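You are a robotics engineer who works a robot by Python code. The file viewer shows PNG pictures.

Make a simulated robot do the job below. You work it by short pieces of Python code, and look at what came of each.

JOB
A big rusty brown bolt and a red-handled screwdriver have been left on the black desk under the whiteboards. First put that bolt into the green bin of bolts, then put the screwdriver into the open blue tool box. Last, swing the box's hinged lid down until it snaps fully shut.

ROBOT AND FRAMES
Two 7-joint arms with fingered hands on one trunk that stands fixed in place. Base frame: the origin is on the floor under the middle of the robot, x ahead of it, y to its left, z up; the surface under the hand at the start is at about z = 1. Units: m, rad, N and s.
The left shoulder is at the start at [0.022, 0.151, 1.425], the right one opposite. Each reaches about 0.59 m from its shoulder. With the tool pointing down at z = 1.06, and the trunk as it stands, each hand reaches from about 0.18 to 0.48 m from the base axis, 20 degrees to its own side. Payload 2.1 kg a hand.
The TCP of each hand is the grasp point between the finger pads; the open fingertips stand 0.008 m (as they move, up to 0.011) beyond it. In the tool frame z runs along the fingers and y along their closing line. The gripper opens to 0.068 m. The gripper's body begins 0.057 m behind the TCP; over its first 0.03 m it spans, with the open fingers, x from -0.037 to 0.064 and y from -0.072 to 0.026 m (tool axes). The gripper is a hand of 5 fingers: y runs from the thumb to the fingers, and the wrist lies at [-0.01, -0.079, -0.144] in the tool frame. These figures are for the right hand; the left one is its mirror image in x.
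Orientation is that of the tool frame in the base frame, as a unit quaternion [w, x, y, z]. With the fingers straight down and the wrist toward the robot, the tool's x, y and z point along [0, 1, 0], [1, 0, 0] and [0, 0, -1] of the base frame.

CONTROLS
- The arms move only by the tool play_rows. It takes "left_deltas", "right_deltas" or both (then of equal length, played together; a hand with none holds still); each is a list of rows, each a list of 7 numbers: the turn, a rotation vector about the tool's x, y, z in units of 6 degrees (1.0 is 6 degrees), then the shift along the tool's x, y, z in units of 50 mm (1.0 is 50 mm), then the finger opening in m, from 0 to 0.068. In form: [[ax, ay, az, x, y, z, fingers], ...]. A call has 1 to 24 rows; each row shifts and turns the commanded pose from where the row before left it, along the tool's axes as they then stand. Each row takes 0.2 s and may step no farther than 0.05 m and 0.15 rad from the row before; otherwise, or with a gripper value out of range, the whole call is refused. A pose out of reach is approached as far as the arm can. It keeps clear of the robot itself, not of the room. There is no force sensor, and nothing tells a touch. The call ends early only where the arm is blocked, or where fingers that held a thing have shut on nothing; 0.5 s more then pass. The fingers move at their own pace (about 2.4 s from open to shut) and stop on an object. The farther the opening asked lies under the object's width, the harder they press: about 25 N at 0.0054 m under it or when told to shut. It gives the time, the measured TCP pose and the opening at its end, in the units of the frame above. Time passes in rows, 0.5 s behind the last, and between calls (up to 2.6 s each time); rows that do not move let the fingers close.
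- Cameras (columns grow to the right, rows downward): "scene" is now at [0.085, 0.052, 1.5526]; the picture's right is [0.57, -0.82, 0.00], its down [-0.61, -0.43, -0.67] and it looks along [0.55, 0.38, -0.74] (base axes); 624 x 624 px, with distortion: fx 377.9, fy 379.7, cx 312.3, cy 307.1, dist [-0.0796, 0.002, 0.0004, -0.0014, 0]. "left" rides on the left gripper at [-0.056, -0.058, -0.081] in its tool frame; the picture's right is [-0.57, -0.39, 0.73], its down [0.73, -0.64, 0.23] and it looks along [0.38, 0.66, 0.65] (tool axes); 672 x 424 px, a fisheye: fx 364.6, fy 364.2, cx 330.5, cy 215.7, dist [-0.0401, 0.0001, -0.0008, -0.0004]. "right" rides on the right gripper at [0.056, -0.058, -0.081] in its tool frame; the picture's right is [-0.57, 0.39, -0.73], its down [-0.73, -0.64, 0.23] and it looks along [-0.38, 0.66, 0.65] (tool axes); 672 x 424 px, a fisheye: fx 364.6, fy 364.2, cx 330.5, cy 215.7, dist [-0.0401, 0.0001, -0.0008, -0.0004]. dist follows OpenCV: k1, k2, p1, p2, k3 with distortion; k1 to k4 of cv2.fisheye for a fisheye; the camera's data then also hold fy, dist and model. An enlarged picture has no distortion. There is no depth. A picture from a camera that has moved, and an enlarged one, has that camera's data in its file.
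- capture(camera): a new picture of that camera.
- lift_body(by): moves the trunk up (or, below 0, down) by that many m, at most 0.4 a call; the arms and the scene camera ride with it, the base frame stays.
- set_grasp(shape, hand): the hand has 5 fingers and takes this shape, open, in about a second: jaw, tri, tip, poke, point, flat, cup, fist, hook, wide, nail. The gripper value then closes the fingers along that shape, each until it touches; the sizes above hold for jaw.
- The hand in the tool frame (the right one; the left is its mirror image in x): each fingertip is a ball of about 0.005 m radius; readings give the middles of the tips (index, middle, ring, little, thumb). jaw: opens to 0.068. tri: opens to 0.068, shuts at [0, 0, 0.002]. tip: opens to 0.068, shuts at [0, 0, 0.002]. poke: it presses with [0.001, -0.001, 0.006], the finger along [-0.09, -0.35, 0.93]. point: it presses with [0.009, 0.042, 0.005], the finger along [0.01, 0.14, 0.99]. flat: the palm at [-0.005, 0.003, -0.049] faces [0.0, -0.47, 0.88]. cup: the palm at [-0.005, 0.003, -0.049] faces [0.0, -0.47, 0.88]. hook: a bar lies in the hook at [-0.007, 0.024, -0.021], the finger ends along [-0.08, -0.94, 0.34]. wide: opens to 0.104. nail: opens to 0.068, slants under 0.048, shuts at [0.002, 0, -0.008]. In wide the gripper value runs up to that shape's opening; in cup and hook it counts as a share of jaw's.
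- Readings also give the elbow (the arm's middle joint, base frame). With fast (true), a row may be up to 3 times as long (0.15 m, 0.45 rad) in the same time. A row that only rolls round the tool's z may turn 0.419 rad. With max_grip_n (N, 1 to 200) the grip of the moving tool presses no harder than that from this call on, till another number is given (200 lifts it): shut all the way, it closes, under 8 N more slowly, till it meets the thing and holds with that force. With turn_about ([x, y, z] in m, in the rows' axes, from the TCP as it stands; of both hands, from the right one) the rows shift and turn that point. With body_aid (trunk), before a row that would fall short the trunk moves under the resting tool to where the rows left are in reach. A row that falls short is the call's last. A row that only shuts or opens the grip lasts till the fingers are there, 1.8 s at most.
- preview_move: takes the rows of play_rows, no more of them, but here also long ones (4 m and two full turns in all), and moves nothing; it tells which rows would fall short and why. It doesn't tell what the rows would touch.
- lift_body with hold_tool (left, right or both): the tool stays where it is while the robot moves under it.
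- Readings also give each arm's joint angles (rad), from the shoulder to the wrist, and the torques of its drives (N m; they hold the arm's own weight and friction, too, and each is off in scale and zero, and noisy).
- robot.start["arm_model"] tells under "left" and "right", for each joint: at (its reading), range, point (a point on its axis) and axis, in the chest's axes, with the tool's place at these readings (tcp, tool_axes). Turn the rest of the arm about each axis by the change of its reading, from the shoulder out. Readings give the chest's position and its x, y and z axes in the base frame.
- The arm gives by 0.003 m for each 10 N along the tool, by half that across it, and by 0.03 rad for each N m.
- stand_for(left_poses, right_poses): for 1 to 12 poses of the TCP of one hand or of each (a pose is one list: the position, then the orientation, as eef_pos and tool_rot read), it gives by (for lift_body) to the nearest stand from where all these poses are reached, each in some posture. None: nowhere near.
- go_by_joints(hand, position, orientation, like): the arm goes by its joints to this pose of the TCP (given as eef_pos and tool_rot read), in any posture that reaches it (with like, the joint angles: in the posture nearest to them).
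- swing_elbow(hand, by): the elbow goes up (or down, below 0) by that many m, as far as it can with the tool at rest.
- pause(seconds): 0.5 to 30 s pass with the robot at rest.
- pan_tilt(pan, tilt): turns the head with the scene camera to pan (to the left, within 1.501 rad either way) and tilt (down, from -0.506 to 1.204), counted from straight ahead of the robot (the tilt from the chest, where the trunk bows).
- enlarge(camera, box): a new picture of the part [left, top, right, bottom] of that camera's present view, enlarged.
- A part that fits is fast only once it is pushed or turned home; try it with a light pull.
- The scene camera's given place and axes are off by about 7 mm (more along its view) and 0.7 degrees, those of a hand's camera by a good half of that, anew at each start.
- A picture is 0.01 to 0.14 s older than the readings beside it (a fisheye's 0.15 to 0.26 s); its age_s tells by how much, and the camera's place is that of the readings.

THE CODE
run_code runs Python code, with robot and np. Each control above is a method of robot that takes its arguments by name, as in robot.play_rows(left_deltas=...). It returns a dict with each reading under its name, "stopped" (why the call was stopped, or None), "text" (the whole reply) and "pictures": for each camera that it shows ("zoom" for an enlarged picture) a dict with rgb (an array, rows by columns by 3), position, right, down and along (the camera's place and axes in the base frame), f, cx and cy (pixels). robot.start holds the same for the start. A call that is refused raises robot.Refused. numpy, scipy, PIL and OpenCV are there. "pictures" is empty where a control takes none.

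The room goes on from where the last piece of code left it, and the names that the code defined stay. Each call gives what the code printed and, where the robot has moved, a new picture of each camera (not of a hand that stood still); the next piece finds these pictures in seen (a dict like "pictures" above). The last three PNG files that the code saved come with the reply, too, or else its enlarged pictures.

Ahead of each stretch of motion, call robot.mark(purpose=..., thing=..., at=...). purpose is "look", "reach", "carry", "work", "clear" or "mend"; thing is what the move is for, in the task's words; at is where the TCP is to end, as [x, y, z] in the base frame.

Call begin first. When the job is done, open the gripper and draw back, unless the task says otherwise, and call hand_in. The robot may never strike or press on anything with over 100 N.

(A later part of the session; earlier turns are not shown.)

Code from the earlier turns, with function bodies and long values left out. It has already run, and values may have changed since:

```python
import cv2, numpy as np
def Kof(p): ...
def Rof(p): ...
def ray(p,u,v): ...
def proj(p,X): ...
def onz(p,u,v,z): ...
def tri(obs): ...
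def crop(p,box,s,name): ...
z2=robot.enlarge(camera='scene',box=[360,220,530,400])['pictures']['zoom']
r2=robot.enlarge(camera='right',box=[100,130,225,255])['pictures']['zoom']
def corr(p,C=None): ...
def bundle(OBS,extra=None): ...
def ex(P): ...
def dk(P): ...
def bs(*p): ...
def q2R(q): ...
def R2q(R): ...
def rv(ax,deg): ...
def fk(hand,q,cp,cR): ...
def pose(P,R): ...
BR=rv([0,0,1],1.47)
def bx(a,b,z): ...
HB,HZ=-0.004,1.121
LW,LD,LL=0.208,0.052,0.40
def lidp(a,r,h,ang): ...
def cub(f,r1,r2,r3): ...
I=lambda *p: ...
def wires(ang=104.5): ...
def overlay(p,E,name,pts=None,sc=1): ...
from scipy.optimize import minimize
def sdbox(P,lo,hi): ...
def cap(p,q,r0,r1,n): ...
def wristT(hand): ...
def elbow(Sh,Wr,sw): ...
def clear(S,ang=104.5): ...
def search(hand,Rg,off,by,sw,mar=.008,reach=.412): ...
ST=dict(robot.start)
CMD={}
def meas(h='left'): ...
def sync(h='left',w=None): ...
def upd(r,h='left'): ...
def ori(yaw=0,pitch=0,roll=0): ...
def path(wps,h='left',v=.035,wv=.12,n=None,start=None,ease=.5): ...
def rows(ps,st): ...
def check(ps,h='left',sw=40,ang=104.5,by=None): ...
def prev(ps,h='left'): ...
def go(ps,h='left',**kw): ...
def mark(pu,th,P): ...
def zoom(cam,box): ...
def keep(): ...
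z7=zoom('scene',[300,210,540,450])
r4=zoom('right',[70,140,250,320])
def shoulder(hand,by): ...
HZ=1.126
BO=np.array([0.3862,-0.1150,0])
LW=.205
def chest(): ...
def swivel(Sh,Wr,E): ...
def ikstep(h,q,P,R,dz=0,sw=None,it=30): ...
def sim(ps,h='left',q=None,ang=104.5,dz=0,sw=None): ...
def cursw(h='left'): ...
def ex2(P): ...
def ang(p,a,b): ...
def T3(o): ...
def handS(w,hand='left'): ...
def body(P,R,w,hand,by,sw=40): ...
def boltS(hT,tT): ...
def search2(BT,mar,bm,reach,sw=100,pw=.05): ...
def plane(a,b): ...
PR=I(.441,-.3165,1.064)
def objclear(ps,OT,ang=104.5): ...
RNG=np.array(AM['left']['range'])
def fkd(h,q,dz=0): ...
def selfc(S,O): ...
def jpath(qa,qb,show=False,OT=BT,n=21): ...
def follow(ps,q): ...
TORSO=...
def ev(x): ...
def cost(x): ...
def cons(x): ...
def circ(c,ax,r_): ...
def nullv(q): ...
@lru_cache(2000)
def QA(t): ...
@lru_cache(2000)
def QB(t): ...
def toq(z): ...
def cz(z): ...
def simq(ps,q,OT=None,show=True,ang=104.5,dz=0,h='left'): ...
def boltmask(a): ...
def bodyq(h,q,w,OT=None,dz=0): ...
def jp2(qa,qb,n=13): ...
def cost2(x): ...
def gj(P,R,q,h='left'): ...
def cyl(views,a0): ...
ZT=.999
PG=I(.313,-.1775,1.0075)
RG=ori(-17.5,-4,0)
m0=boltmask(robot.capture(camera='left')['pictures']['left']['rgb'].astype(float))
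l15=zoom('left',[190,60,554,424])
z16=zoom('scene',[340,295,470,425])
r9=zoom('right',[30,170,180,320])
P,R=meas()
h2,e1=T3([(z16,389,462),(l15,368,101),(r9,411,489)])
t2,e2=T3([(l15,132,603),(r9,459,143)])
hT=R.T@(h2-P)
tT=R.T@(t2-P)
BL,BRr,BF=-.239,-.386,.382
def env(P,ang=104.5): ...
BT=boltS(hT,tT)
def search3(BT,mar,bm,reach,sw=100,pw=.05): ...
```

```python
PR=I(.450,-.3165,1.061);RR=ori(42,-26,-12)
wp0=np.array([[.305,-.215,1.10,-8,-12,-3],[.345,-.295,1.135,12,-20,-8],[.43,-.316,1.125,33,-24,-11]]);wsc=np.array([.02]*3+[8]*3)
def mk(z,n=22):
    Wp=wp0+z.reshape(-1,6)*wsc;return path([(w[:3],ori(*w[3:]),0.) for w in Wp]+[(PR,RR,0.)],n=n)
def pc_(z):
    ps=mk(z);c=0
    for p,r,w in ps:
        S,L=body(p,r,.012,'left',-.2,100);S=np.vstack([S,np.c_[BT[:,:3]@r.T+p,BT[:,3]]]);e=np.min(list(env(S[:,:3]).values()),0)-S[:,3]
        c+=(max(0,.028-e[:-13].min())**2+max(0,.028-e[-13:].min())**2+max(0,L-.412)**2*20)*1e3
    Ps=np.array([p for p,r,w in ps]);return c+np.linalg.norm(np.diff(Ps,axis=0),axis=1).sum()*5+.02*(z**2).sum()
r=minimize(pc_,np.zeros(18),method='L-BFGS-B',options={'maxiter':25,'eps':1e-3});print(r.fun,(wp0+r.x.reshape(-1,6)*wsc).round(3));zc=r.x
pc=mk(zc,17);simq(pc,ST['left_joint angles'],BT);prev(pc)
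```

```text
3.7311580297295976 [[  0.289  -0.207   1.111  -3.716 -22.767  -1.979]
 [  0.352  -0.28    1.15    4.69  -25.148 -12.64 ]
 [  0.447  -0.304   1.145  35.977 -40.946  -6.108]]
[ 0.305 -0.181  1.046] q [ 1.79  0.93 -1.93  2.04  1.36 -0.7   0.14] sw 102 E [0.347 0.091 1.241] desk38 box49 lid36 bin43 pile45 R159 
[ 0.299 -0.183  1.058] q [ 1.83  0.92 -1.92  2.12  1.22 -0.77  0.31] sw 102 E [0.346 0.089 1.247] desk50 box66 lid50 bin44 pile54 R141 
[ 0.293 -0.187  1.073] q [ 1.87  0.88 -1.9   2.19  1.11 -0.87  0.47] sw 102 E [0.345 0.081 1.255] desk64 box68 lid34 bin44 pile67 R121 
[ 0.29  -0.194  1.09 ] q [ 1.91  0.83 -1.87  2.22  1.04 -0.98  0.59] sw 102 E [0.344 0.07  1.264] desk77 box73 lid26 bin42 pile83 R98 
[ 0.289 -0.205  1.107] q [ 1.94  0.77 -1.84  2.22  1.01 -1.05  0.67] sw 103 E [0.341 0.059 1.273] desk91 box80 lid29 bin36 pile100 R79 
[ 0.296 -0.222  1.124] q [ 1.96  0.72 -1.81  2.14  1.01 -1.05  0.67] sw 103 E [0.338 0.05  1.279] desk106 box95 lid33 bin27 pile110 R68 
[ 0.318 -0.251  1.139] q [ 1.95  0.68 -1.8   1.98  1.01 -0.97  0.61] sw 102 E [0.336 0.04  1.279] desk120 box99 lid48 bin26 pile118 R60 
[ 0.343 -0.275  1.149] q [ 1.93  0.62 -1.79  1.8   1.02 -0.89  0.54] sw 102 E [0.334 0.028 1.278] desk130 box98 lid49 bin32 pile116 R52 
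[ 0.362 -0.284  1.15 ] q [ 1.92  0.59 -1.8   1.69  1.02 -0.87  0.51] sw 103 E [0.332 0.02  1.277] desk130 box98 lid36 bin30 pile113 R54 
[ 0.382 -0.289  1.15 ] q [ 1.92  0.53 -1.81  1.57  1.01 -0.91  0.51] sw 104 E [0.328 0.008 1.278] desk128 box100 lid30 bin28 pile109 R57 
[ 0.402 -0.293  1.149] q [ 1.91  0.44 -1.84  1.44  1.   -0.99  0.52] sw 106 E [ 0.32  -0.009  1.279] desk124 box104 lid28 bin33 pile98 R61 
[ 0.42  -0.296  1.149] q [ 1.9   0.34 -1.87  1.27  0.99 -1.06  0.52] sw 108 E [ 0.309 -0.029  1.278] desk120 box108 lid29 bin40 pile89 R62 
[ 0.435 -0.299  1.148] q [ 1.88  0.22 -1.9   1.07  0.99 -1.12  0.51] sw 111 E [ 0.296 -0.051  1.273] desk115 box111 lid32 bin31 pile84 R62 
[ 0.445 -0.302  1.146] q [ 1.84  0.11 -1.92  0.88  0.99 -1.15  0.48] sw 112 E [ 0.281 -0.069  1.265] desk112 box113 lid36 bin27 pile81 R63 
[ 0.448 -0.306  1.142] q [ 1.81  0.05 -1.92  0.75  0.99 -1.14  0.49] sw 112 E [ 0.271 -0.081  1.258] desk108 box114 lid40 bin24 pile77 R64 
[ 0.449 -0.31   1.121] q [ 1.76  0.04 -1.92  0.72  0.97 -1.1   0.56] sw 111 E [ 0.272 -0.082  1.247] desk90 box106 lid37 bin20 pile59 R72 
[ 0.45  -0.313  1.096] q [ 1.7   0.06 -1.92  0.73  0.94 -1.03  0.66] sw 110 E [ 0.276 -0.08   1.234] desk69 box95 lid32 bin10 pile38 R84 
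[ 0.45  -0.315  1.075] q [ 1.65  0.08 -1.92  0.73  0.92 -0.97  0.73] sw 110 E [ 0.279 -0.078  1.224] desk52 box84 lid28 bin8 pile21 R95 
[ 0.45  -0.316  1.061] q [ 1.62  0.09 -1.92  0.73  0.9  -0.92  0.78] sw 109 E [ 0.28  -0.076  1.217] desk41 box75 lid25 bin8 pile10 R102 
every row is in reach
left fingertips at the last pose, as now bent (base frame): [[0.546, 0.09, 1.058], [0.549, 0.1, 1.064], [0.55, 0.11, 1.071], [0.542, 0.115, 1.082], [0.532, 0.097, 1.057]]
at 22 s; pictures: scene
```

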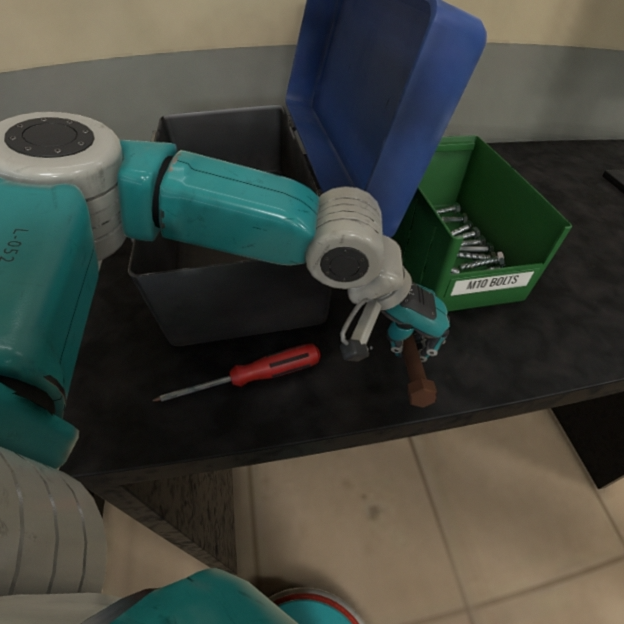

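```python
pc=path([(I(.295,-.207,1.11),ori(-8,-14,-2),0.),(I(.34,-.278,1.156),ori(5,-20,-9),0.),(I(.446,-.311,1.142),ori(33,-28,-12),0.)],v=.025,wv=.08)
_,mn=simq(pc,ST['left_joint angles'],BT);prev(pc)
if min(mn.values())>=15:
    r=go(pc);print(ST['left_fingertips'])
    l16=zoom('left',[150,20,554,424]);z17=zoom('scene',[400,120,590,310]);r10=zoom('right',[140,55,300,215])
```

```text
[ 0.307 -0.182  1.047] q [ 1.78  0.93 -1.93  2.01  1.43 -0.69  0.07] sw 102 E [0.347 0.092 1.24 ] desk39 box45 lid31 bin41 pile43 R161 
[ 0.302 -0.185  1.061] q [ 1.83  0.92 -1.91  2.06  1.37 -0.73  0.17] sw 102 E [0.346 0.09  1.247] desk53 box59 lid41 bin39 pile49 R144 
[ 0.298 -0.191  1.079] q [ 1.88  0.9  -1.89  2.1   1.32 -0.79  0.28] sw 101 E [0.345 0.086 1.256] desk71 box74 lid36 bin36 pile62 R122 
[ 0.295 -0.2    1.099] q [ 1.93  0.86 -1.86  2.11  1.28 -0.85  0.38] sw 101 E [0.343 0.078 1.266] desk91 box80 lid29 bin31 pile78 R100 
[ 0.296 -0.212  1.116] q [ 1.96  0.81 -1.84  2.09  1.24 -0.89  0.46] sw 102 E [0.341 0.068 1.275] desk107 box89 lid32 bin22 pile94 R80 
[ 0.304 -0.232  1.133] q [ 1.98  0.74 -1.81  2.    1.23 -0.91  0.49] sw 102 E [0.338 0.054 1.282] desk121 box101 lid40 bin16 pile108 R61 
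[ 0.318 -0.255  1.147] q [ 1.99  0.66 -1.8   1.87  1.22 -0.91  0.49] sw 103 E [0.334 0.039 1.286] desk134 box106 lid53 bin27 pile121 R46 
[ 0.334 -0.273  1.155] q [ 1.98  0.59 -1.8   1.75  1.2  -0.9   0.5 ] sw 103 E [0.33  0.024 1.288] desk141 box109 lid51 bin36 pile126 R39 
[ 0.348 -0.283  1.156] q [ 1.97  0.55 -1.81  1.66  1.17 -0.91  0.52] sw 104 E [0.327 0.014 1.288] desk141 box110 lid45 bin39 pile122 R39 
[ 0.363 -0.291  1.156] q [ 1.96  0.5  -1.82  1.57  1.14 -0.93  0.54] sw 105 E [0.323 0.004 1.287] desk139 box110 lid40 bin38 pile119 R44 
[ 0.38  -0.298  1.155] q [ 1.95  0.45 -1.83  1.47  1.11 -0.94  0.56] sw 106 E [ 0.32  -0.006  1.285] desk137 box110 lid34 bin38 pile116 R51 
[ 0.397 -0.304  1.153] q [ 1.93  0.4  -1.85  1.36  1.08 -0.95  0.58] sw 107 E [ 0.315 -0.017  1.282] desk134 box109 lid28 bin43 pile109 R58 
[ 0.414 -0.308  1.15 ] q [ 1.91  0.35 -1.86  1.24  1.06 -0.96  0.59] sw 108 E [ 0.31  -0.028  1.278] desk130 box108 lid24 bin32 pile101 R62 
[ 0.428 -0.31   1.147] q [ 1.88  0.3  -1.88  1.14  1.05 -0.96  0.59] sw 109 E [ 0.306 -0.037  1.274] desk126 box106 lid20 bin23 pile95 R68 
[ 0.439 -0.311  1.144] q [ 1.86  0.27 -1.89  1.05  1.04 -0.96  0.59] sw 109 E [ 0.302 -0.044  1.27 ] desk123 box105 lid18 bin19 pile92 R71 
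[ 0.446 -0.311  1.142] q [ 1.85  0.24 -1.89  0.99  1.04 -0.96  0.58] sw 109 E [ 0.299 -0.049  1.267] desk120 box104 lid15 bin19 pile89 R74 
every row is in reach
left fingertips at the last pose, as now bent (base frame): [[0.539, 0.091, 1.139], [0.543, 0.1, 1.145], [0.545, 0.11, 1.152], [0.538, 0.116, 1.163], [0.525, 0.1, 1.139]]
stopped None t 26.6 P [ 0.4457 -0.3122  1.1422] ypr [ 33.  -27.9 -12. ] w 0.0067 elbow [ 0.2965 -0.0446  1.268 ] 
 q [1.857, 0.236, -1.899, 0.979, 1.051, -0.958, 0.581] tau [8.68, 0.62, 2.39, -0.87, -0.35, 0.13, 0.04] chest [0.0157, 0.0009, 1.2244]
 err [-0.0003 -0.0012  0.0002]
[[-0.0047, 0.0053, 0.002], [0.0069, 0.0058, 0.0017], [0.0178, 0.0056, 0.0], [0.0281, 0.0006, -0.0083], [-0.0002, -0.0103, 0.0017]]
at 27 s; pictures: scene, left, 096_zoom.png, 097_zoom.png, 098_zoom.png
```

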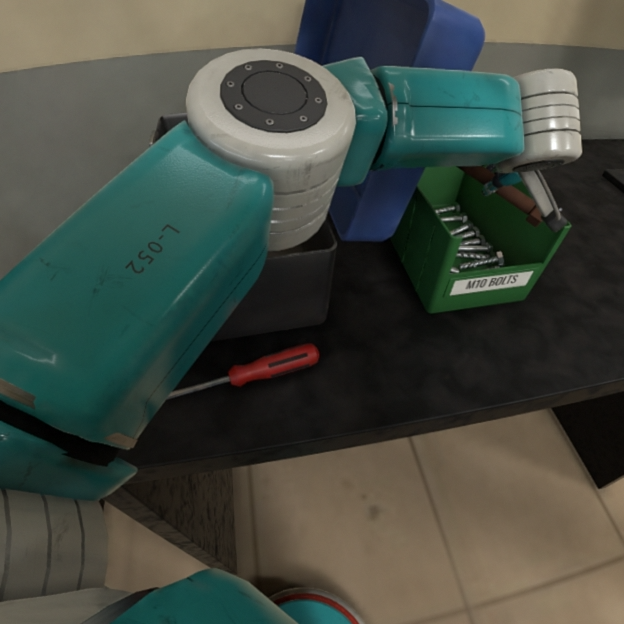

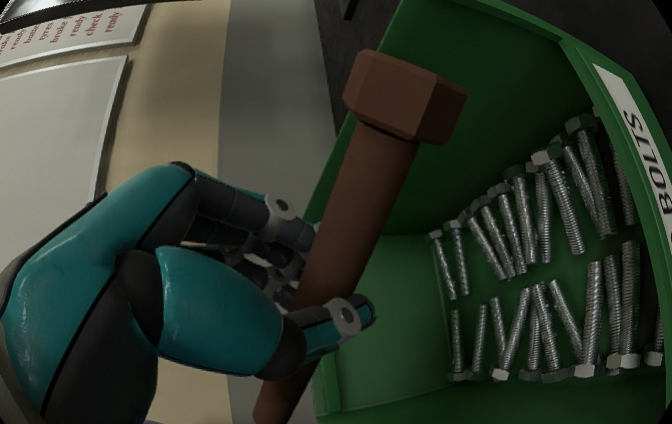

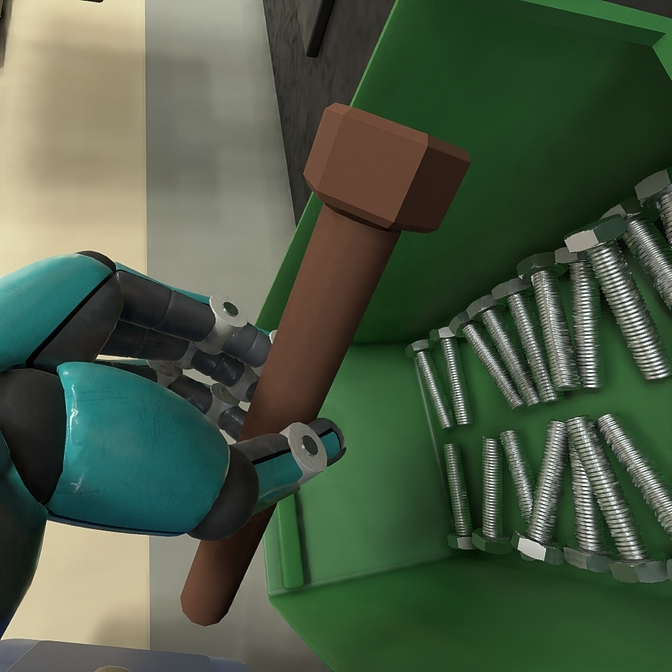

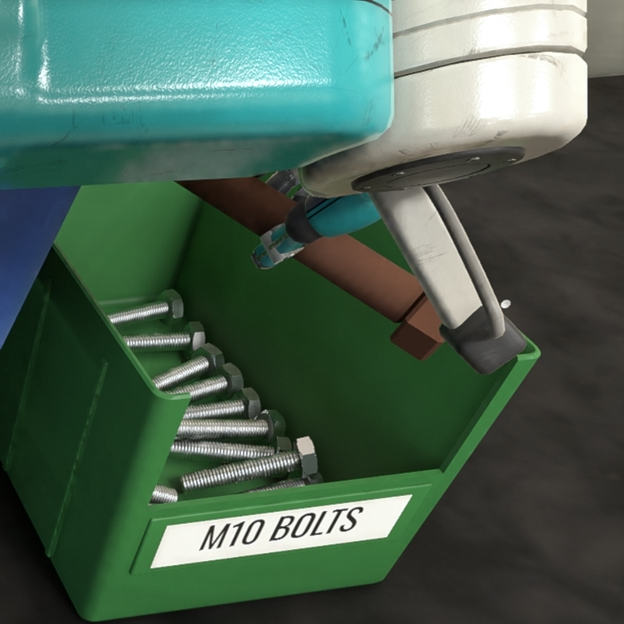

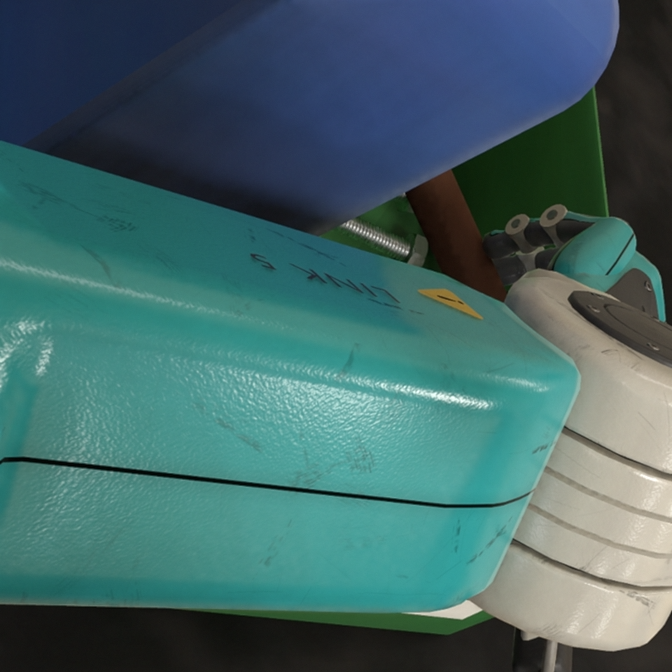

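```python
P,R=meas();S6=keep()
def onplaneT(p,uv,x):
    q=corr(p);o=R.T@(dk(q['position'])-P);d=R.T@dk(ray(q,*uv)[1]);return o+d*(x-o[0])/d[0]
h2,e1=T3([(l16,387,168),(z17,432,322)]);hT=R.T@(h2-P);tT=onplaneT(l16,(205,601),.0783);print(hT,e1,tT,P+R@tT)
BT=boltS(I(-.0528,.0054,-.019),tT)
E=cub(I,(BF,.62),(BRr,BL),(ZT,1.123))+[(I(BF,BRr,1.066),I(BF,BL,1.066))]
overlay(S6['left'],E,'o1.png',np.c_[BT[:,:3]@R.T+P,BT[:,3]][[0,-1,-2]],sc=2)
overlay(z17,E,'o2.png',np.vstack([np.c_[BT[:,:3]@R.T+P,BT[:,3]][[0,-1,-2]],np.r_[P+R@[-.058,-.062,-.086],.012]]))
for mar,bm,reach in((.008,.007,.414),(.012,.008,.416)): search3(BT,mar,bm,reach)
pd=path([(PR,RR,0.)],n=6);simq(pd,ST['left_joint angles'],None);objclear(pd,BT);prev(pd)
```

```text
[-0.0492 -0.0615 -0.0777] [0.0005, 0.0005] [ 0.0783 -0.01    0.0145] [ 0.5065 -0.2647  1.1644]
0.008 0.007 0.414 P [ 0.4477 -0.3171  1.0539] [ 46. -23. -12.] com 1.058 head [ 0.4095 -0.3585  1.0515] tip [ 0.4948 -0.259   1.0689] L 0.414 {'desk': 0.0441, 'box': 0.0769, 'lid': 0.0343, 'bin': 0.008, 'pile': 0.0131}
0.012 0.008 0.416 P [ 0.449  -0.3168  1.0572] [ 45. -26. -12.] com 1.061 head [ 0.4105 -0.3575  1.0515] tip [ 0.4962 -0.26    1.0764] L 0.416 {'desk': 0.0476, 'box': 0.0819, 'lid': 0.0386, 'bin': 0.012, 'pile': 0.0166}
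[ 0.446 -0.312  1.134] q [ 1.84  0.23 -1.91  0.98  1.03 -0.95  0.62] sw 110 E [ 0.298 -0.051  1.264] desk126 box102 lid16 bin49 pile95 R79 
[ 0.447 -0.313  1.118] q [ 1.8   0.21 -1.93  0.95  1.   -0.95  0.67] sw 111 E [ 0.296 -0.056  1.255] desk110 box96 lid17 bin41 pile79 R88 
[ 0.448 -0.314  1.102] q [ 1.76  0.18 -1.94  0.91  0.97 -0.94  0.72] sw 111 E [ 0.293 -0.061  1.246] desk94 box91 lid19 bin36 pile63 R92 
[ 0.449 -0.315  1.085] q [ 1.71  0.15 -1.95  0.85  0.95 -0.93  0.76] sw 111 E [ 0.289 -0.067  1.236] desk78 box86 lid22 bin24 pile47 R95 
[ 0.45  -0.316  1.069] q [ 1.66  0.11 -1.96  0.78  0.93 -0.91  0.79] sw 112 E [ 0.284 -0.073  1.225] desk61 box80 lid24 bin13 pile30 R98 
[ 0.45  -0.316  1.061] q [ 1.64  0.09 -1.96  0.73  0.93 -0.9   0.8 ] sw 112 E [ 0.28  -0.076  1.219] desk53 box77 lid26 bin10 pile22 R100 
obj [ 0.446 -0.312  1.134] desk113 box148 lid77 bin17 pile82
obj [ 0.447 -0.313  1.118] desk97 box145 lid81 bin16 pile66
obj [ 0.448 -0.314  1.102] desk82 box144 lid84 bin13 pile51
obj [ 0.449 -0.315  1.085] desk66 box143 lid88 bin7 pile35
obj [ 0.45  -0.316  1.069] desk50 box143 lid91 bin7 pile19
obj [ 0.45  -0.316  1.061] desk42 box142 lid94 bin8 pile11
every row is in reach
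left fingertips at the last pose, as now bent (base frame): [[0.547, 0.09, 1.058], [0.548, 0.101, 1.064], [0.549, 0.11, 1.07], [0.542, 0.116, 1.082], [0.532, 0.096, 1.059]]
at 27 s; pictures: scene, o1.png, o2.png
```

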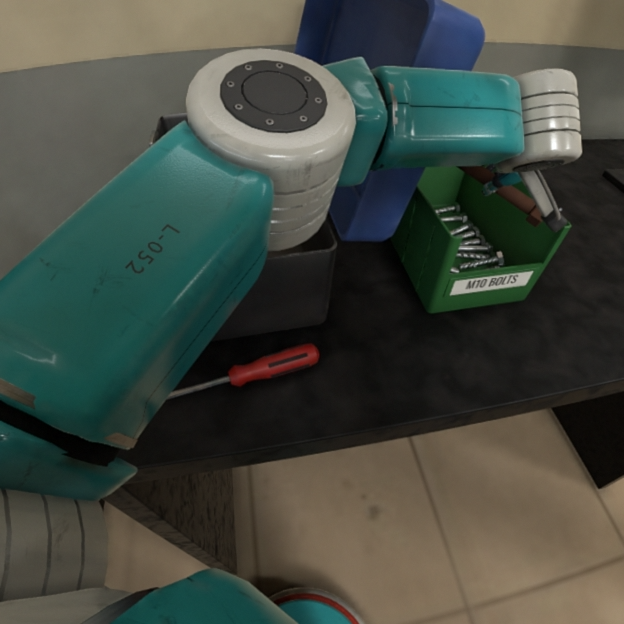

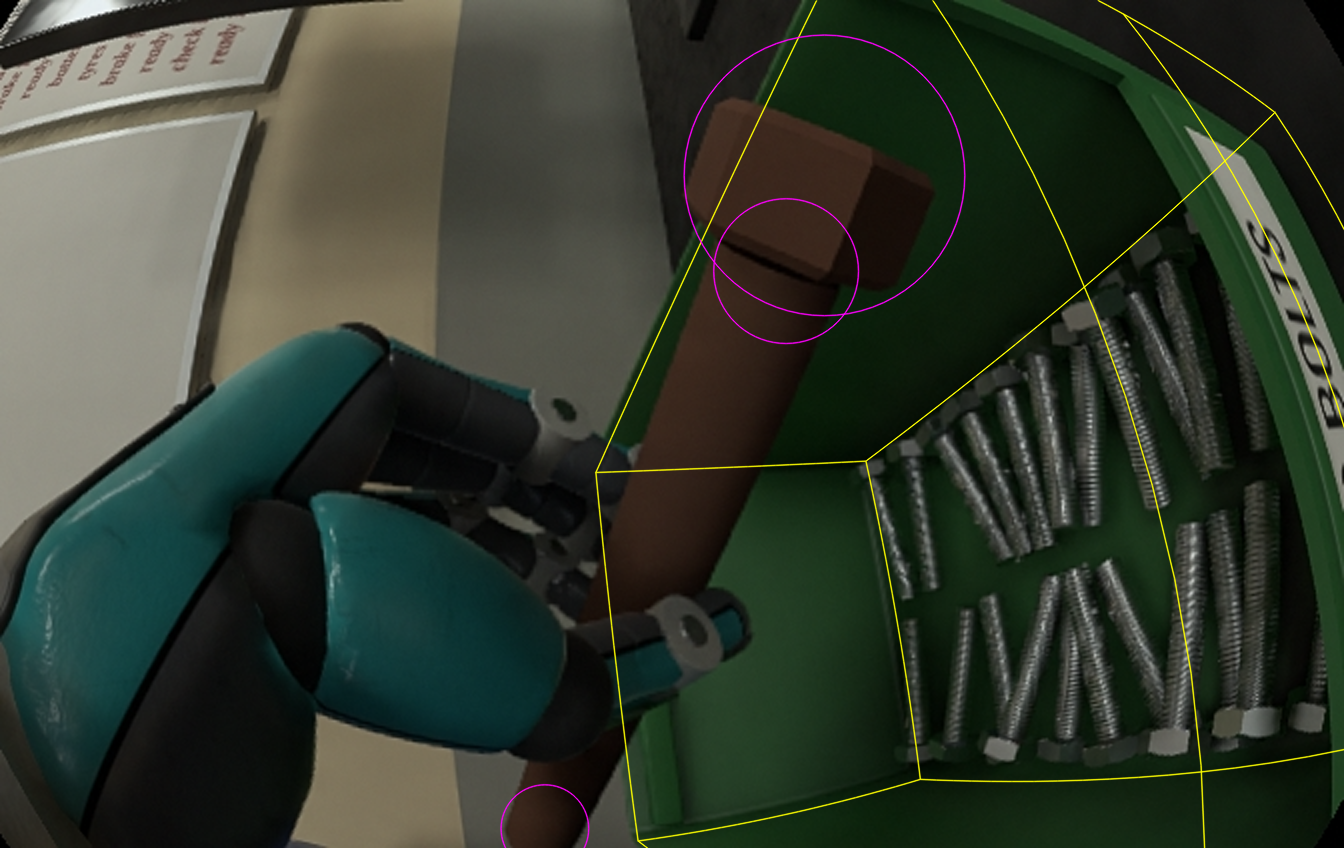

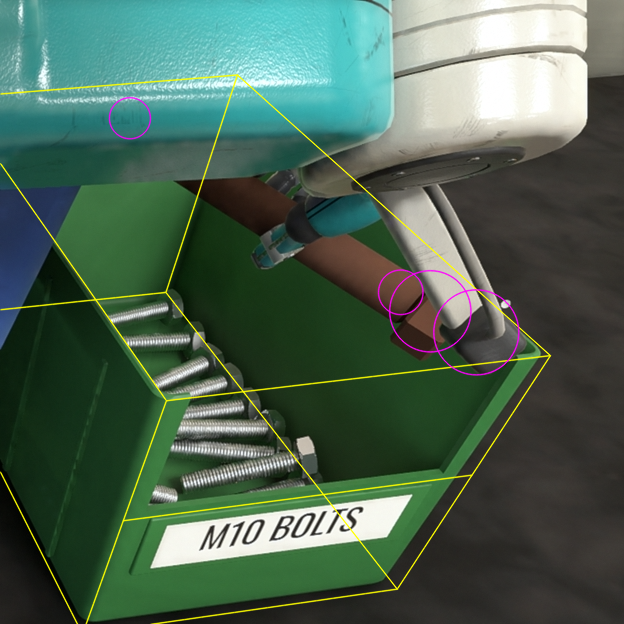

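```python
PR=I(.4525,-.3168,1.0595);RR=ori(42,-26,-13)
pd=path([(I(.452,-.3145,1.105),ori(37,-27,-12.5),0.),(PR,RR,0.)],n=7);print(simq(pd,ST['left_joint angles'],None,False));objclear(pd,BT)
t=robot.preview_move(left_deltas=rows(pd,CMD['left']))['text'];print(t)
if 'every row' in t:
    mark('carry','big rusty brown bolt',PR)
    r=go(pd);print(ST['left_fingertips'])
    z18=zoom('scene',[400,140,590,330])
```

```text
(array([ 1.6315,  0.094 , -1.9692,  0.7388,  0.9068, -0.8837,  0.8174]), {'desk': 52, 'box': 74, 'lid': 14, 'bin': 8, 'pile': 21, 'R': 79})
obj [ 0.448 -0.312  1.135] desk115 box149 lid77 bin17 pile84
obj [ 0.45  -0.313  1.123] desk102 box147 lid81 bin17 pile71
obj [ 0.452 -0.314  1.108] desk88 box146 lid84 bin15 pile57
obj [ 0.452 -0.315  1.094] desk74 box145 lid87 bin14 pile43
obj [ 0.452 -0.316  1.079] desk60 box144 lid90 bin9 pile29
obj [ 0.452 -0.317  1.066] desk47 box143 lid93 bin10 pile16
obj [ 0.452 -0.317  1.06 ] desk41 box143 lid95 bin10 pile10
every row is in reach
left fingertips at the last pose, as now bent (base frame): [[0.549, 0.092, 1.057], [0.55, 0.102, 1.062], [0.55, 0.111, 1.069], [0.544, 0.117, 1.08], [0.534, 0.098, 1.057]]
stopped None t 28.8 P [ 0.4523 -0.3153  1.0597] ypr [ 41.9 -25.7 -13. ] w 0.0061 elbow [ 0.2802 -0.0704  1.2168] 
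 q [1.623, 0.105, -1.934, 0.745, 0.88, -0.89, 0.808] tau [9.37, 0.72, 1.77, -0.48, -0.42, -0.01, 0.06] chest [0.0158, 0.0007, 1.2244]
 err [-0.0002  0.0015  0.0002]
[[-0.0039, 0.005, 0.003], [0.0062, 0.0048, 0.0018], [0.0196, 0.0045, -0.001], [0.0281, 0.0006, -0.0083], [-0.0003, -0.0106, 0.0008]]
at 29 s; pictures: scene, left, 104_zoom.png
```

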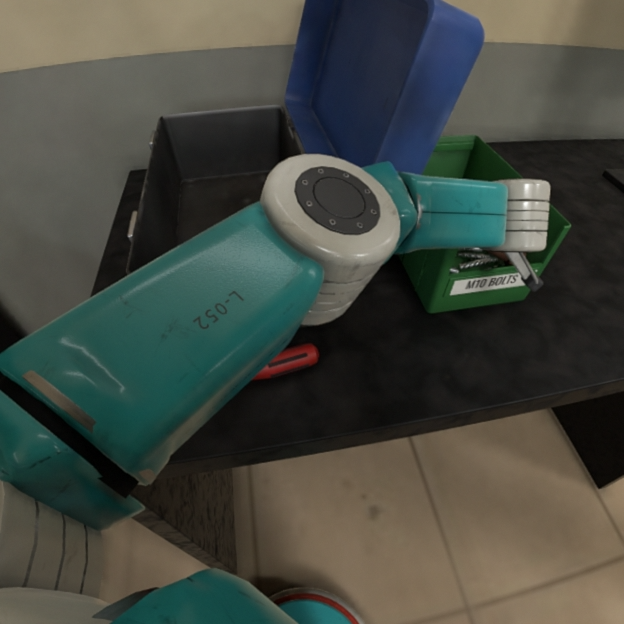

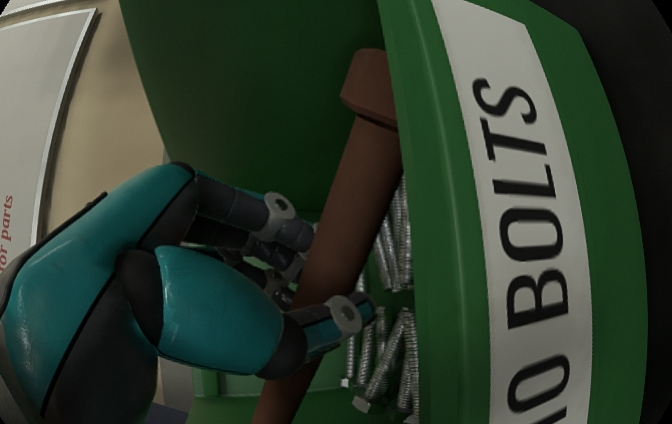

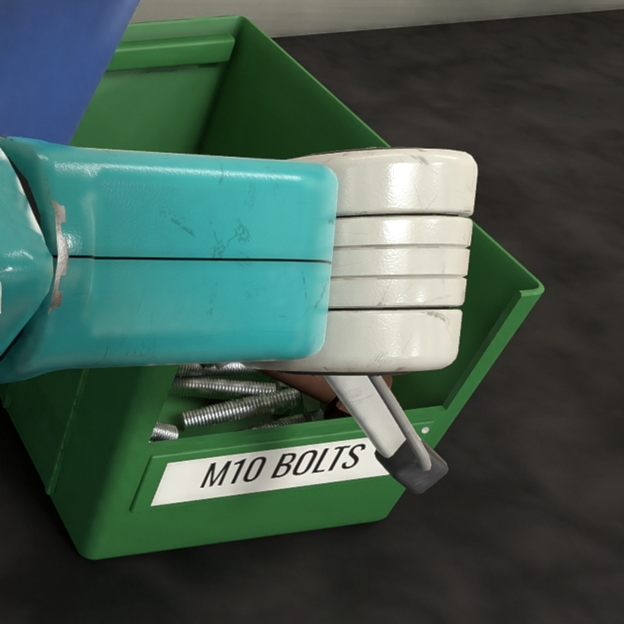

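```python
mark('clear','big rusty brown bolt',I(.41,-.305,1.135))
r=go([(PR,RR,.036)]);print(ST['left_fingertips'])
z19=zoom('scene',[420,200,560,320])
```

```text
stopped None t 30.2 P [ 0.4524 -0.3151  1.0597] ypr [ 41.9 -25.7 -13. ] w 0.037 elbow [ 0.2802 -0.0704  1.2168] 
 q [1.621, 0.103, -1.934, 0.738, 0.881, -0.888, 0.805] tau [8.07, 0.49, 1.49, -0.15, -0.18, 0.03, 0.04] chest [0.0153, 0.0006, 1.2244]
 err [-0.0001  0.0017  0.0002]
[[-0.0038, 0.0232, 0.0033], [0.0079, 0.0227, 0.0032], [0.0188, 0.0223, 0.0003], [0.0275, 0.024, -0.0084], [-0.0003, -0.0244, 0.0014]]
at 30 s; pictures: scene, left, 107_zoom.png
```

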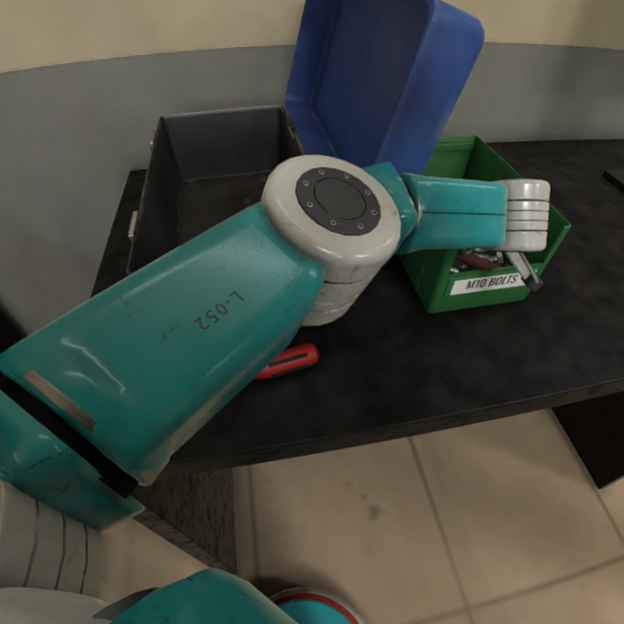

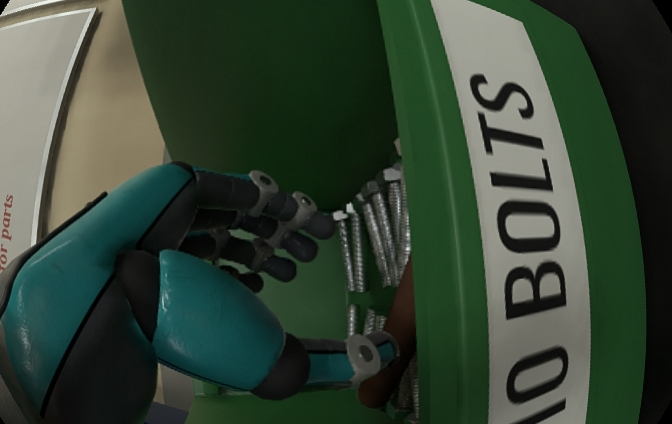

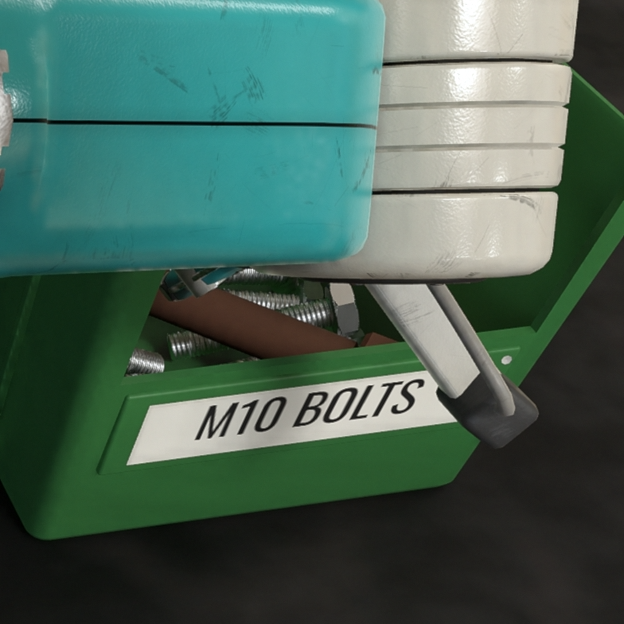

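```python
def simq(ps,q,OT=None,show=True,ang=104.5,dz=0,h='left'):
    mn={};RS=bodyq('right',ST['right_joint angles'],.068,None,dz)[0];TO=TORSO+[0,0,dz+ST['chest position'][2]-1.2245,0]
    for i,(p,r,w) in enumerate(ps):
        q,s_,E,e=ikstep(h,q,p,r,dz=dz,it=10);S=bodyq(h,q,max(w,.01),OT,dz)[0];c=clear(S,ang if np.isscalar(ang) else ang[i]);c['R']=selfc(S,RS);c['T']=selfc(S[:-6],TO)
        for k in c: mn[k]=min(mn.get(k,9),c[k])
        lim=np.where((q<RNG[:,0]+.03)|(q>RNG[:,1]-.03))[0]+1
        if show: print(p.round(3),'q',q.round(2),'sw',round(s_),'E',E.round(3),' '.join(f'{k}{v*1000:.0f}' for k,v in c.items() if k!='pile'),'ERR' if e>.002 else '',lim if len(lim) else '')
    return q,{k:round(v*1000) for k,v in mn.items()}
PS=I(.336,-.038,1.0095);RSd=ori(99.4,0,0)
pe=path([(I(.435,-.314,1.105),ori(42,-25,-12),.038),(I(.34,-.29,1.125),ori(52,-17,-8),.042),(I(.315,-.15,1.11),ori(80,-6,-2),.046),(PS+[-.008,-.004,.058],RSd,.048)])
pf=path([(PS,RSd,.046)],start=pe[-1],n=4)
qs,_=simq(pe+pf,ST['left_joint angles']);prev(pe+pf)
SD=np.vstack([cap((-.04,0,-.003),(.04,0,-.003),.014,.012,8),cap((.05,0,-.003),(.13,0,-.003),.004,.004,8)])
DZ=.16
PP=I(.49,-.035,1.02);RP=ori(45,0,10)
pg=path([(I(.41,-.037,1.175),ori(78,0,3),0.),(PP+[-.005,0,.10],ori(48,0,9),0.),(PP,RP,0.)],start=(PS+[0,0,DZ],RSd,0.))
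print('place');qp,_=simq([(PS+[0,0,DZ],RSd,0.)]+pg,qs,SD,dz=DZ)
```

```text
[ 0.45  -0.317  1.074] q [ 1.66  0.12 -1.92  0.79  0.9  -0.93  0.8 ] sw 110 E [ 0.284 -0.072  1.225] desk63 box81 lid24 bin16 R99 T175  
[ 0.443 -0.315  1.094] q [ 1.72  0.14 -1.91  0.87  0.93 -0.99  0.79] sw 109 E [ 0.288 -0.067  1.238] desk84 box90 lid26 bin29 R92 T175  
[ 0.429 -0.313  1.108] q [ 1.77  0.17 -1.89  0.97  0.95 -1.07  0.83] sw 109 E [ 0.291 -0.062  1.25 ] desk98 box96 lid33 bin32 R88 T173  
[ 0.394 -0.307  1.118] q [ 1.83  0.19 -1.87  1.17  0.96 -1.23  0.98] sw 109 E [ 0.292 -0.058  1.263] desk108 box105 lid47 bin29 R71 T165  
[ 0.354 -0.298  1.124] q [ 1.87  0.19 -1.83  1.34  1.   -1.4   1.17] sw 108 E [ 0.29  -0.057  1.273] desk114 box114 lid62 bin41 R58 T154  
[ 0.337 -0.285  1.125] q [ 1.89  0.21 -1.81  1.44  1.04 -1.5   1.31] sw 108 E [ 0.292 -0.054  1.277] desk116 box116 lid67 bin29 R56 T150  
[ 0.328 -0.261  1.123] q [ 1.9   0.28 -1.79  1.58  1.07 -1.59  1.46] sw 106 E [ 0.301 -0.041  1.279] desk115 box113 lid66 bin18 R57 T148  
[ 0.322 -0.229  1.12 ] q [ 1.9   0.38 -1.77  1.76  1.12 -1.69  1.63] sw 105 E [ 0.313 -0.022  1.28 ] desk112 box102 lid41 bin26 R62 T137  
[ 0.317 -0.194  1.116] q [ 1.91  0.49 -1.76  1.95  1.16 -1.77  1.81] sw 103 E [0.324 0.001 1.278] desk109 box66 lid26 bin42 R66 T117  
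[ 0.315 -0.158  1.111] q [ 1.91  0.61 -1.75  2.11  1.2  -1.84  1.97] sw 102 E [0.333 0.025 1.275] desk104 box38 lid28 bin69 R66 T101  
[ 0.316 -0.127  1.104] q [ 1.9   0.73 -1.76  2.25  1.22 -1.88  2.11] sw 100 E [0.34  0.049 1.27 ] desk97 box29 lid31 bin99 R73 T89  
[ 0.318 -0.096  1.093] q [ 1.88  0.85 -1.78  2.38  1.2  -1.9   2.21] sw 99 E [0.344 0.075 1.261] desk86 box27 lid33 bin131 R90 T81  
[ 0.322 -0.072  1.082] q [ 1.85  0.97 -1.81  2.46  1.16 -1.9   2.28] sw 98 E [0.345 0.099 1.253] desk75 box23 lid50 bin150 R110 T78  
[ 0.325 -0.054  1.073] q [ 1.84  1.06 -1.85  2.52  1.11 -1.9   2.31] sw 98 E [0.343 0.118 1.246] desk66 box18 lid66 bin154 R125 T79  [4]
[ 0.328 -0.042  1.068] q [ 1.82  1.12 -1.87  2.55  1.07 -1.89  2.32] sw 97 E [0.341 0.131 1.241] desk60 box15 lid76 bin158 R136 T79  [4]
[ 0.33  -0.041  1.056] q [ 1.79  1.12 -1.9   2.54  1.01 -1.87  2.33] sw 98 E [0.341 0.132 1.236] desk49 box14 lid78 bin156 R146 T81  [4]
[ 0.332 -0.04   1.038] q [ 1.73  1.12 -1.95  2.52  0.92 -1.83  2.34] sw 99 E [0.341 0.132 1.228] desk31 box12 lid83 bin154 R163 T85  [4]
[ 0.334 -0.039  1.021] q [ 1.68  1.12 -1.99  2.49  0.83 -1.79  2.35] sw 100 E [0.342 0.131 1.221] desk13 box9 lid91 bin154 R179 T91  [4]
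[ 0.336 -0.038  1.01 ] q [ 1.64  1.11 -2.02  2.46  0.79 -1.76  2.36] sw 101 E [0.342 0.131 1.217] desk2 box8 lid97 bin154 R189 T94  
left hand would fall short: row 15 (row 15: joint 4 at its end (1 is at the shoulder); short by 0.007 m and 0.017 rad; another posture of the arm reaches the last pose; with body_aid the robot looks for a place from which the rows are in reach)
left fingertips at the last pose, as now bent (base frame): [[0.281, 0.227, 1.007], [0.271, 0.234, 1.007], [0.262, 0.24, 1.009], [0.255, 0.246, 1.018], [0.25, 0.191, 1.008]]
place
[ 0.336 -0.038  1.17 ] q [ 1.64  1.11 -2.02  2.46  0.79 -1.76  2.36] sw 101 E [0.342 0.131 1.377] desk160 box50 lid54 bin159 R189 T94  
[ 0.345 -0.038  1.171] q [ 1.67  1.16 -2.03  2.44  0.77 -1.71  2.27] sw 101 E [0.339 0.14  1.379] desk161 box46 lid50 bin158 R191 T97  
[ 0.36  -0.038  1.173] q [ 1.7   1.22 -2.03  2.4   0.75 -1.61  2.12] sw 102 E [0.335 0.154 1.381] desk163 box42 lid44 bin156 R196 T102  
[ 0.38  -0.037  1.175] q [ 1.73  1.29 -2.03  2.33  0.74 -1.48  1.92] sw 101 E [0.33  0.168 1.382] desk164 box39 lid40 bin156 R207 T111  
[ 0.402 -0.037  1.175] q [ 1.75  1.35 -2.03  2.23  0.77 -1.32  1.69] sw 101 E [0.324 0.179 1.383] desk165 box39 lid40 bin157 R223 T121  
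[ 0.422 -0.037  1.174] q [ 1.77  1.38 -2.03  2.12  0.83 -1.16  1.46] sw 101 E [0.322 0.185 1.383] desk164 box42 lid40 bin158 R243 T132  
[ 0.444 -0.036  1.166] q [ 1.76  1.37 -2.04  1.96  0.93 -0.98  1.2 ] sw 103 E [0.322 0.183 1.383] desk156 box41 lid40 bin158 R249 T142  
[ 0.464 -0.036  1.153] q [ 1.74  1.33 -2.07  1.78  1.08 -0.82  0.91] sw 106 E [0.327 0.175 1.381] desk143 box31 lid40 bin158 R246 T153  
[ 0.478 -0.035  1.136] q [ 1.69  1.26 -2.09  1.6   1.26 -0.69  0.65] sw 110 E [0.332 0.162 1.378] desk126 box26 lid39 bin159 R243 T163  
[ 0.485 -0.035  1.118] q [ 1.63  1.2  -2.1   1.48  1.37 -0.6   0.49] sw 114 E [0.336 0.15  1.373] desk108 box27 lid40 bin160 R240 T169  
[ 0.488 -0.035  1.091] q [ 1.53  1.13 -2.12  1.36  1.45 -0.5   0.41] sw 119 E [0.339 0.136 1.361] desk81 box29 lid51 bin161 R237 T175  
[ 0.489 -0.035  1.06 ] q [ 1.41  1.04 -2.11  1.22  1.56 -0.4   0.3 ] sw 123 E [0.34  0.12  1.345] desk50 box29 lid55 bin161 R235 T181  
[ 0.49  -0.035  1.036] q [ 1.29  0.97 -2.07  1.08  1.69 -0.34  0.17] sw 126 E [0.338 0.108 1.327] desk26 box17 lid64 bin161 R234 T185  
[ 0.49  -0.035  1.02 ] q [ 1.2   0.92 -2.01  0.98  1.78 -0.32  0.05] sw 126 E [0.335 0.1   1.314] desk10 box16 lid65 bin161 R235 T188
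at 30 s; pictures: scene
```

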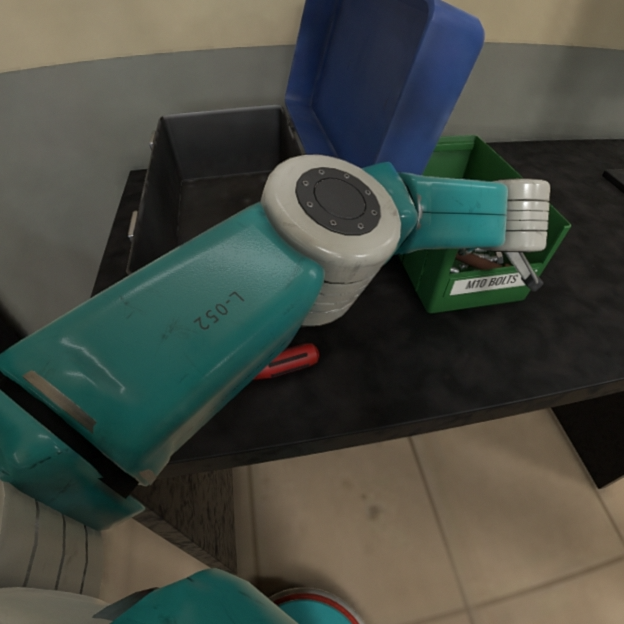

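```python
def lidR(ang,beta=8,gam=0):
    t=np.radians(ang);a_=BR@[1,0,0];h_=BR@[0,-np.sin(t),np.cos(t)];R=np.array([np.cross(h_,a_),h_,a_]).T
    return R@rv([0,1,0],gam)@rv([1,0,0],beta)
def lidpose(ang,a=.02,r=.165,h=.026,w=.068,beta=8,gam=0): return (lidp(a,r,h,ang),lidR(ang,beta,gam),w)
print(lidR(0),lidR(104.5))
D1=.07
print(simq([(PR+[0,0,D1],RR,.036)],ST['left_joint angles'],None,False,dz=D1)[1],simq([(PR+[0,0,D1/2],RR,.036)],ST['left_joint angles'],None,False,dz=D1/2)[1])
pe=path([(I(.34,-.29,1.135),ori(52,-17,-8),.04),(I(.31,-.15,1.115),ori(80,-6,-2),.044),(PS+[-.01,-.004,.058],RSd,.046)],start=(PR+[0,0,D1],RR,.036))
pf=path([(PS,RSd,.044)],start=pe[-1],n=4)
qs,mn=simq(pe+pf,ST['left_joint angles'],None,False,dz=D1);print(qs,mn)
DZ=.17
PP=I(.495,-.03,1.02);RP=ori(45,0,10)
pg=path([(I(.35,-.038,1.16),ori(95,0,0),0.),(I(.41,-.037,1.175),ori(78,0,3),0.),(PP+[-.005,0,.10],ori(48,0,9),0.),(PP,RP,0.)],start=(PS+[0,0,DZ-D1],RSd,0.))
qp,mn=simq(pg,qs,SD,False,dz=DZ);print(qp,mn)
ph=path([(PP+[-.015,0,.10],ori(45,-8,5),.05),(I(.385,-.07,1.21),ori(25,-48,-3),.06),lidpose(104.5,a=-.04)],start=(PP,RP,.045))
ql,mn=simq(ph,qp,None,True,dz=DZ)
angs=[104.5]+list(np.linspace(104.5,8,12))
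ql2,mn=simq([lidpose(a_) for a_ in angs],ql,None,True,ang=angs,dz=DZ)
```

```text
[[-0.0257  0.1391  0.9899]
 [ 0.9997  0.0036  0.0254]
 [ 0.      0.9903 -0.1392]] [[ 0.0064  0.1637  0.9865]
 [-0.2503 -0.9548  0.1601]
 [ 0.9681 -0.2479  0.0348]]
{'desk': 119, 'box': 130, 'lid': 21, 'bin': 37, 'pile': 88, 'R': 104, 'T': 175} {'desk': 84, 'box': 100, 'lid': 24, 'bin': 28, 'pile': 53, 'R': 104, 'T': 175}
[ 1.3977  1.0067 -2.0991  2.2712  0.5491 -1.6274  2.4665] {'desk': 2, 'box': 8, 'lid': 31, 'bin': 24, 'pile': 90, 'R': 94, 'T': 83}
[ 1.1107  0.8803 -1.912   0.8621  1.9206 -0.3409 -0.1417] {'desk': 10, 'box': 21, 'lid': 39, 'bin': 152, 'pile': 166, 'R': 211, 'T': 95}
[ 0.494 -0.03   1.033] q [ 1.22  0.93 -2.04  0.99  1.79 -0.31  0.05] sw 127 E [0.335 0.103 1.327] desk21 box19 lid69 bin171 R235 T188  
[ 0.492 -0.03   1.052] q [ 1.37  0.99 -2.18  1.15  1.57 -0.3   0.32] sw 129 E [0.34  0.112 1.347] desk40 box21 lid62 bin171 R233 T183  
[ 0.489 -0.03   1.075] q [ 1.5   1.07 -2.23  1.32  1.29 -0.36  0.57] sw 126 E [0.341 0.126 1.364] desk64 box34 lid55 bin171 R235 T177  
[ 0.485 -0.03   1.101] q [ 1.59  1.16 -2.21  1.49  1.09 -0.48  0.72] sw 120 E [0.338 0.143 1.377] desk89 box39 lid49 bin170 R238 T169  
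[ 0.479 -0.03   1.123] q [ 1.66  1.23 -2.18  1.65  0.92 -0.61  0.82] sw 115 E [0.333 0.158 1.384] desk112 box42 lid49 bin170 R242 T161  
[ 0.469 -0.032  1.141] q [ 1.7   1.29 -2.16  1.81  0.76 -0.74  0.9 ] sw 111 E [0.329 0.169 1.387] desk131 box47 lid51 bin170 R245 T151  
[ 0.454 -0.035  1.156] q [ 1.73  1.33 -2.15  1.97  0.62 -0.88  0.96] sw 108 E [0.326 0.176 1.389] desk147 box49 lid50 bin169 R246 T141  
[ 0.438 -0.041  1.169] q [ 1.74  1.34 -2.15  2.12  0.49 -1.02  0.98] sw 107 E [0.325 0.177 1.389] desk161 box46 lid47 bin166 R247 T132  
[ 0.421 -0.048  1.181] q [ 1.74  1.31 -2.16  2.25  0.37 -1.16  0.99] sw 106 E [0.328 0.173 1.39 ] desk173 box50 lid41 bin162 R232 T120  
[ 0.405 -0.055  1.192] q [ 1.73  1.26 -2.17  2.35  0.28 -1.31  0.98] sw 106 E [0.332 0.162 1.39 ] desk184 box58 lid35 bin158 R218 T109  
[ 0.392 -0.064  1.202] q [ 1.73  1.18 -2.19  2.42  0.21 -1.45  0.96] sw 106 E [0.337 0.147 1.391] desk194 box69 lid28 bin155 R208 T100  
[ 0.383 -0.072  1.213] q [ 1.73  1.1  -2.2   2.46  0.17 -1.57  0.92] sw 106 E [0.342 0.129 1.393] desk205 box79 lid24 bin152 R201 T95  
[ 0.376 -0.083  1.224] q [ 1.73  1.   -2.2   2.48  0.16 -1.68  0.88] sw 107 E [0.346 0.108 1.395] desk213 box89 lid19 bin149 R195 T88  
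[ 0.369 -0.096  1.234] q [ 1.74  0.89 -2.2   2.47  0.16 -1.79  0.84] sw 108 E [0.347 0.084 1.398] desk214 box99 lid11 bin145 R190 T78  
[ 0.362 -0.11   1.244] q [ 1.74  0.77 -2.19  2.45  0.17 -1.87  0.78] sw 109 E [0.346 0.058 1.401] desk215 box112 lid6 bin141 R185 T70  
[ 0.357 -0.127  1.254] q [ 1.75  0.66 -2.19  2.4   0.19 -1.93  0.71] sw 110 E [0.341 0.034 1.405] desk217 box125 lid12 bin138 R175 T66  
[ 0.353 -0.143  1.262] q [ 1.76  0.56 -2.19  2.34  0.21 -1.96  0.65] sw 112 E [0.336 0.014 1.408] desk219 box139 lid18 bin136 R164 T65  
[ 0.35  -0.158  1.268] q [ 1.77  0.49 -2.19  2.28  0.22 -1.97  0.59] sw 114 E [ 0.33  -0.002  1.412] desk221 box150 lid22 bin136 R148 T67  
[ 0.349 -0.17   1.273] q [ 1.78  0.43 -2.2   2.23  0.23 -1.97  0.54] sw 115 E [ 0.324 -0.013  1.414] desk222 box157 lid24 bin136 R136 T70  
[ 0.348 -0.18   1.277] q [ 1.79  0.38 -2.21  2.19  0.24 -1.96  0.5 ] sw 116 E [ 0.32  -0.021  1.416] desk224 box162 lid26 bin138 R127 T73  
[ 0.348 -0.186  1.279] q [ 1.8   0.36 -2.21  2.16  0.24 -1.95  0.47] sw 117 E [ 0.317 -0.027  1.418] desk224 box162 lid28 bin138 R122 T76  
[ 0.408 -0.185  1.279] q [ 1.86  0.51 -2.3   2.04  0.15 -1.67  0.44] sw 122 E [0.331 0.006 1.426] desk224 box121 lid1 bin130 R147 T128  
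[ 0.408 -0.185  1.279] q [ 1.86  0.51 -2.3   2.04  0.15 -1.67  0.44] sw 122 E [0.331 0.006 1.426] desk224 box121 lid1 bin130 R147 T128  
[ 0.407 -0.161  1.288] q [ 1.87  0.62 -2.33  2.17  0.02 -1.76  0.56] sw 120 E [0.338 0.029 1.425] desk224 box120 lid1 bin148 R167 T120  
[ 0.407 -0.136  1.292] q [ 1.87  0.72 -2.38  2.28 -0.14 -1.83  0.67] sw 120 E [0.343 0.052 1.421] desk221 box118 lid1 bin166 R186 T110  
[ 0.406 -0.11   1.293] q [ 1.86  0.82 -2.45  2.36 -0.31 -1.9   0.78] sw 120 E [0.346 0.074 1.414] desk215 box113 lid1 bin183 R205 T100  
[ 0.405 -0.085  1.29 ] q [ 1.82  0.91 -2.52  2.4  -0.49 -1.97  0.9 ] sw 121 E [0.347 0.095 1.404] desk207 box107 lid1 bin199 R221 T92  
[ 0.405 -0.06   1.283] q [ 1.77  0.99 -2.58  2.41 -0.67 -2.03  1.03] sw 123 E [0.345 0.113 1.393] desk197 box99 lid1 bin208 R226 T89  [3 6]
[ 0.404 -0.037  1.272] q [ 1.69  1.05 -2.63  2.39 -0.82 -2.09  1.18] sw 126 E [0.342 0.127 1.381] desk185 box90 lid1 bin214 R231 T89  [3 6]
[ 0.404 -0.016  1.258] q [ 1.57  1.08 -2.63  2.32 -0.93 -2.17  1.36] sw 131 E [0.339 0.135 1.367] desk171 box81 lid1 bin219 R234 T93  [3 6]
[0.403 0.003 1.24 ] q [ 1.43  1.08 -2.6   2.23 -0.98 -2.27  1.56] sw 137 E [0.336 0.137 1.352] desk156 box73 lid1 bin223 R236 T100  [3 6]
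[0.403 0.019 1.221] q [ 1.28  1.05 -2.53  2.11 -0.97 -2.35  1.78] sw 141 E [0.332 0.136 1.335] desk133 box56 lid1 bin226 R239 T103  [6]
[0.402 0.032 1.199] q [ 1.11  1.01 -2.43  1.97 -0.91 -2.42  2.02] sw 143 E [0.326 0.134 1.315] desk107 box32 lid1 bin227 R241 T105  [6]
[0.402 0.041 1.175] q [ 0.94  0.96 -2.3   1.81 -0.83 -2.45  2.27] sw 143 E [0.316 0.131 1.293] desk80 box8 lid1 bin226 R245 T110  [6]
at 30 s; pictures: none, as the robot has not moved
```

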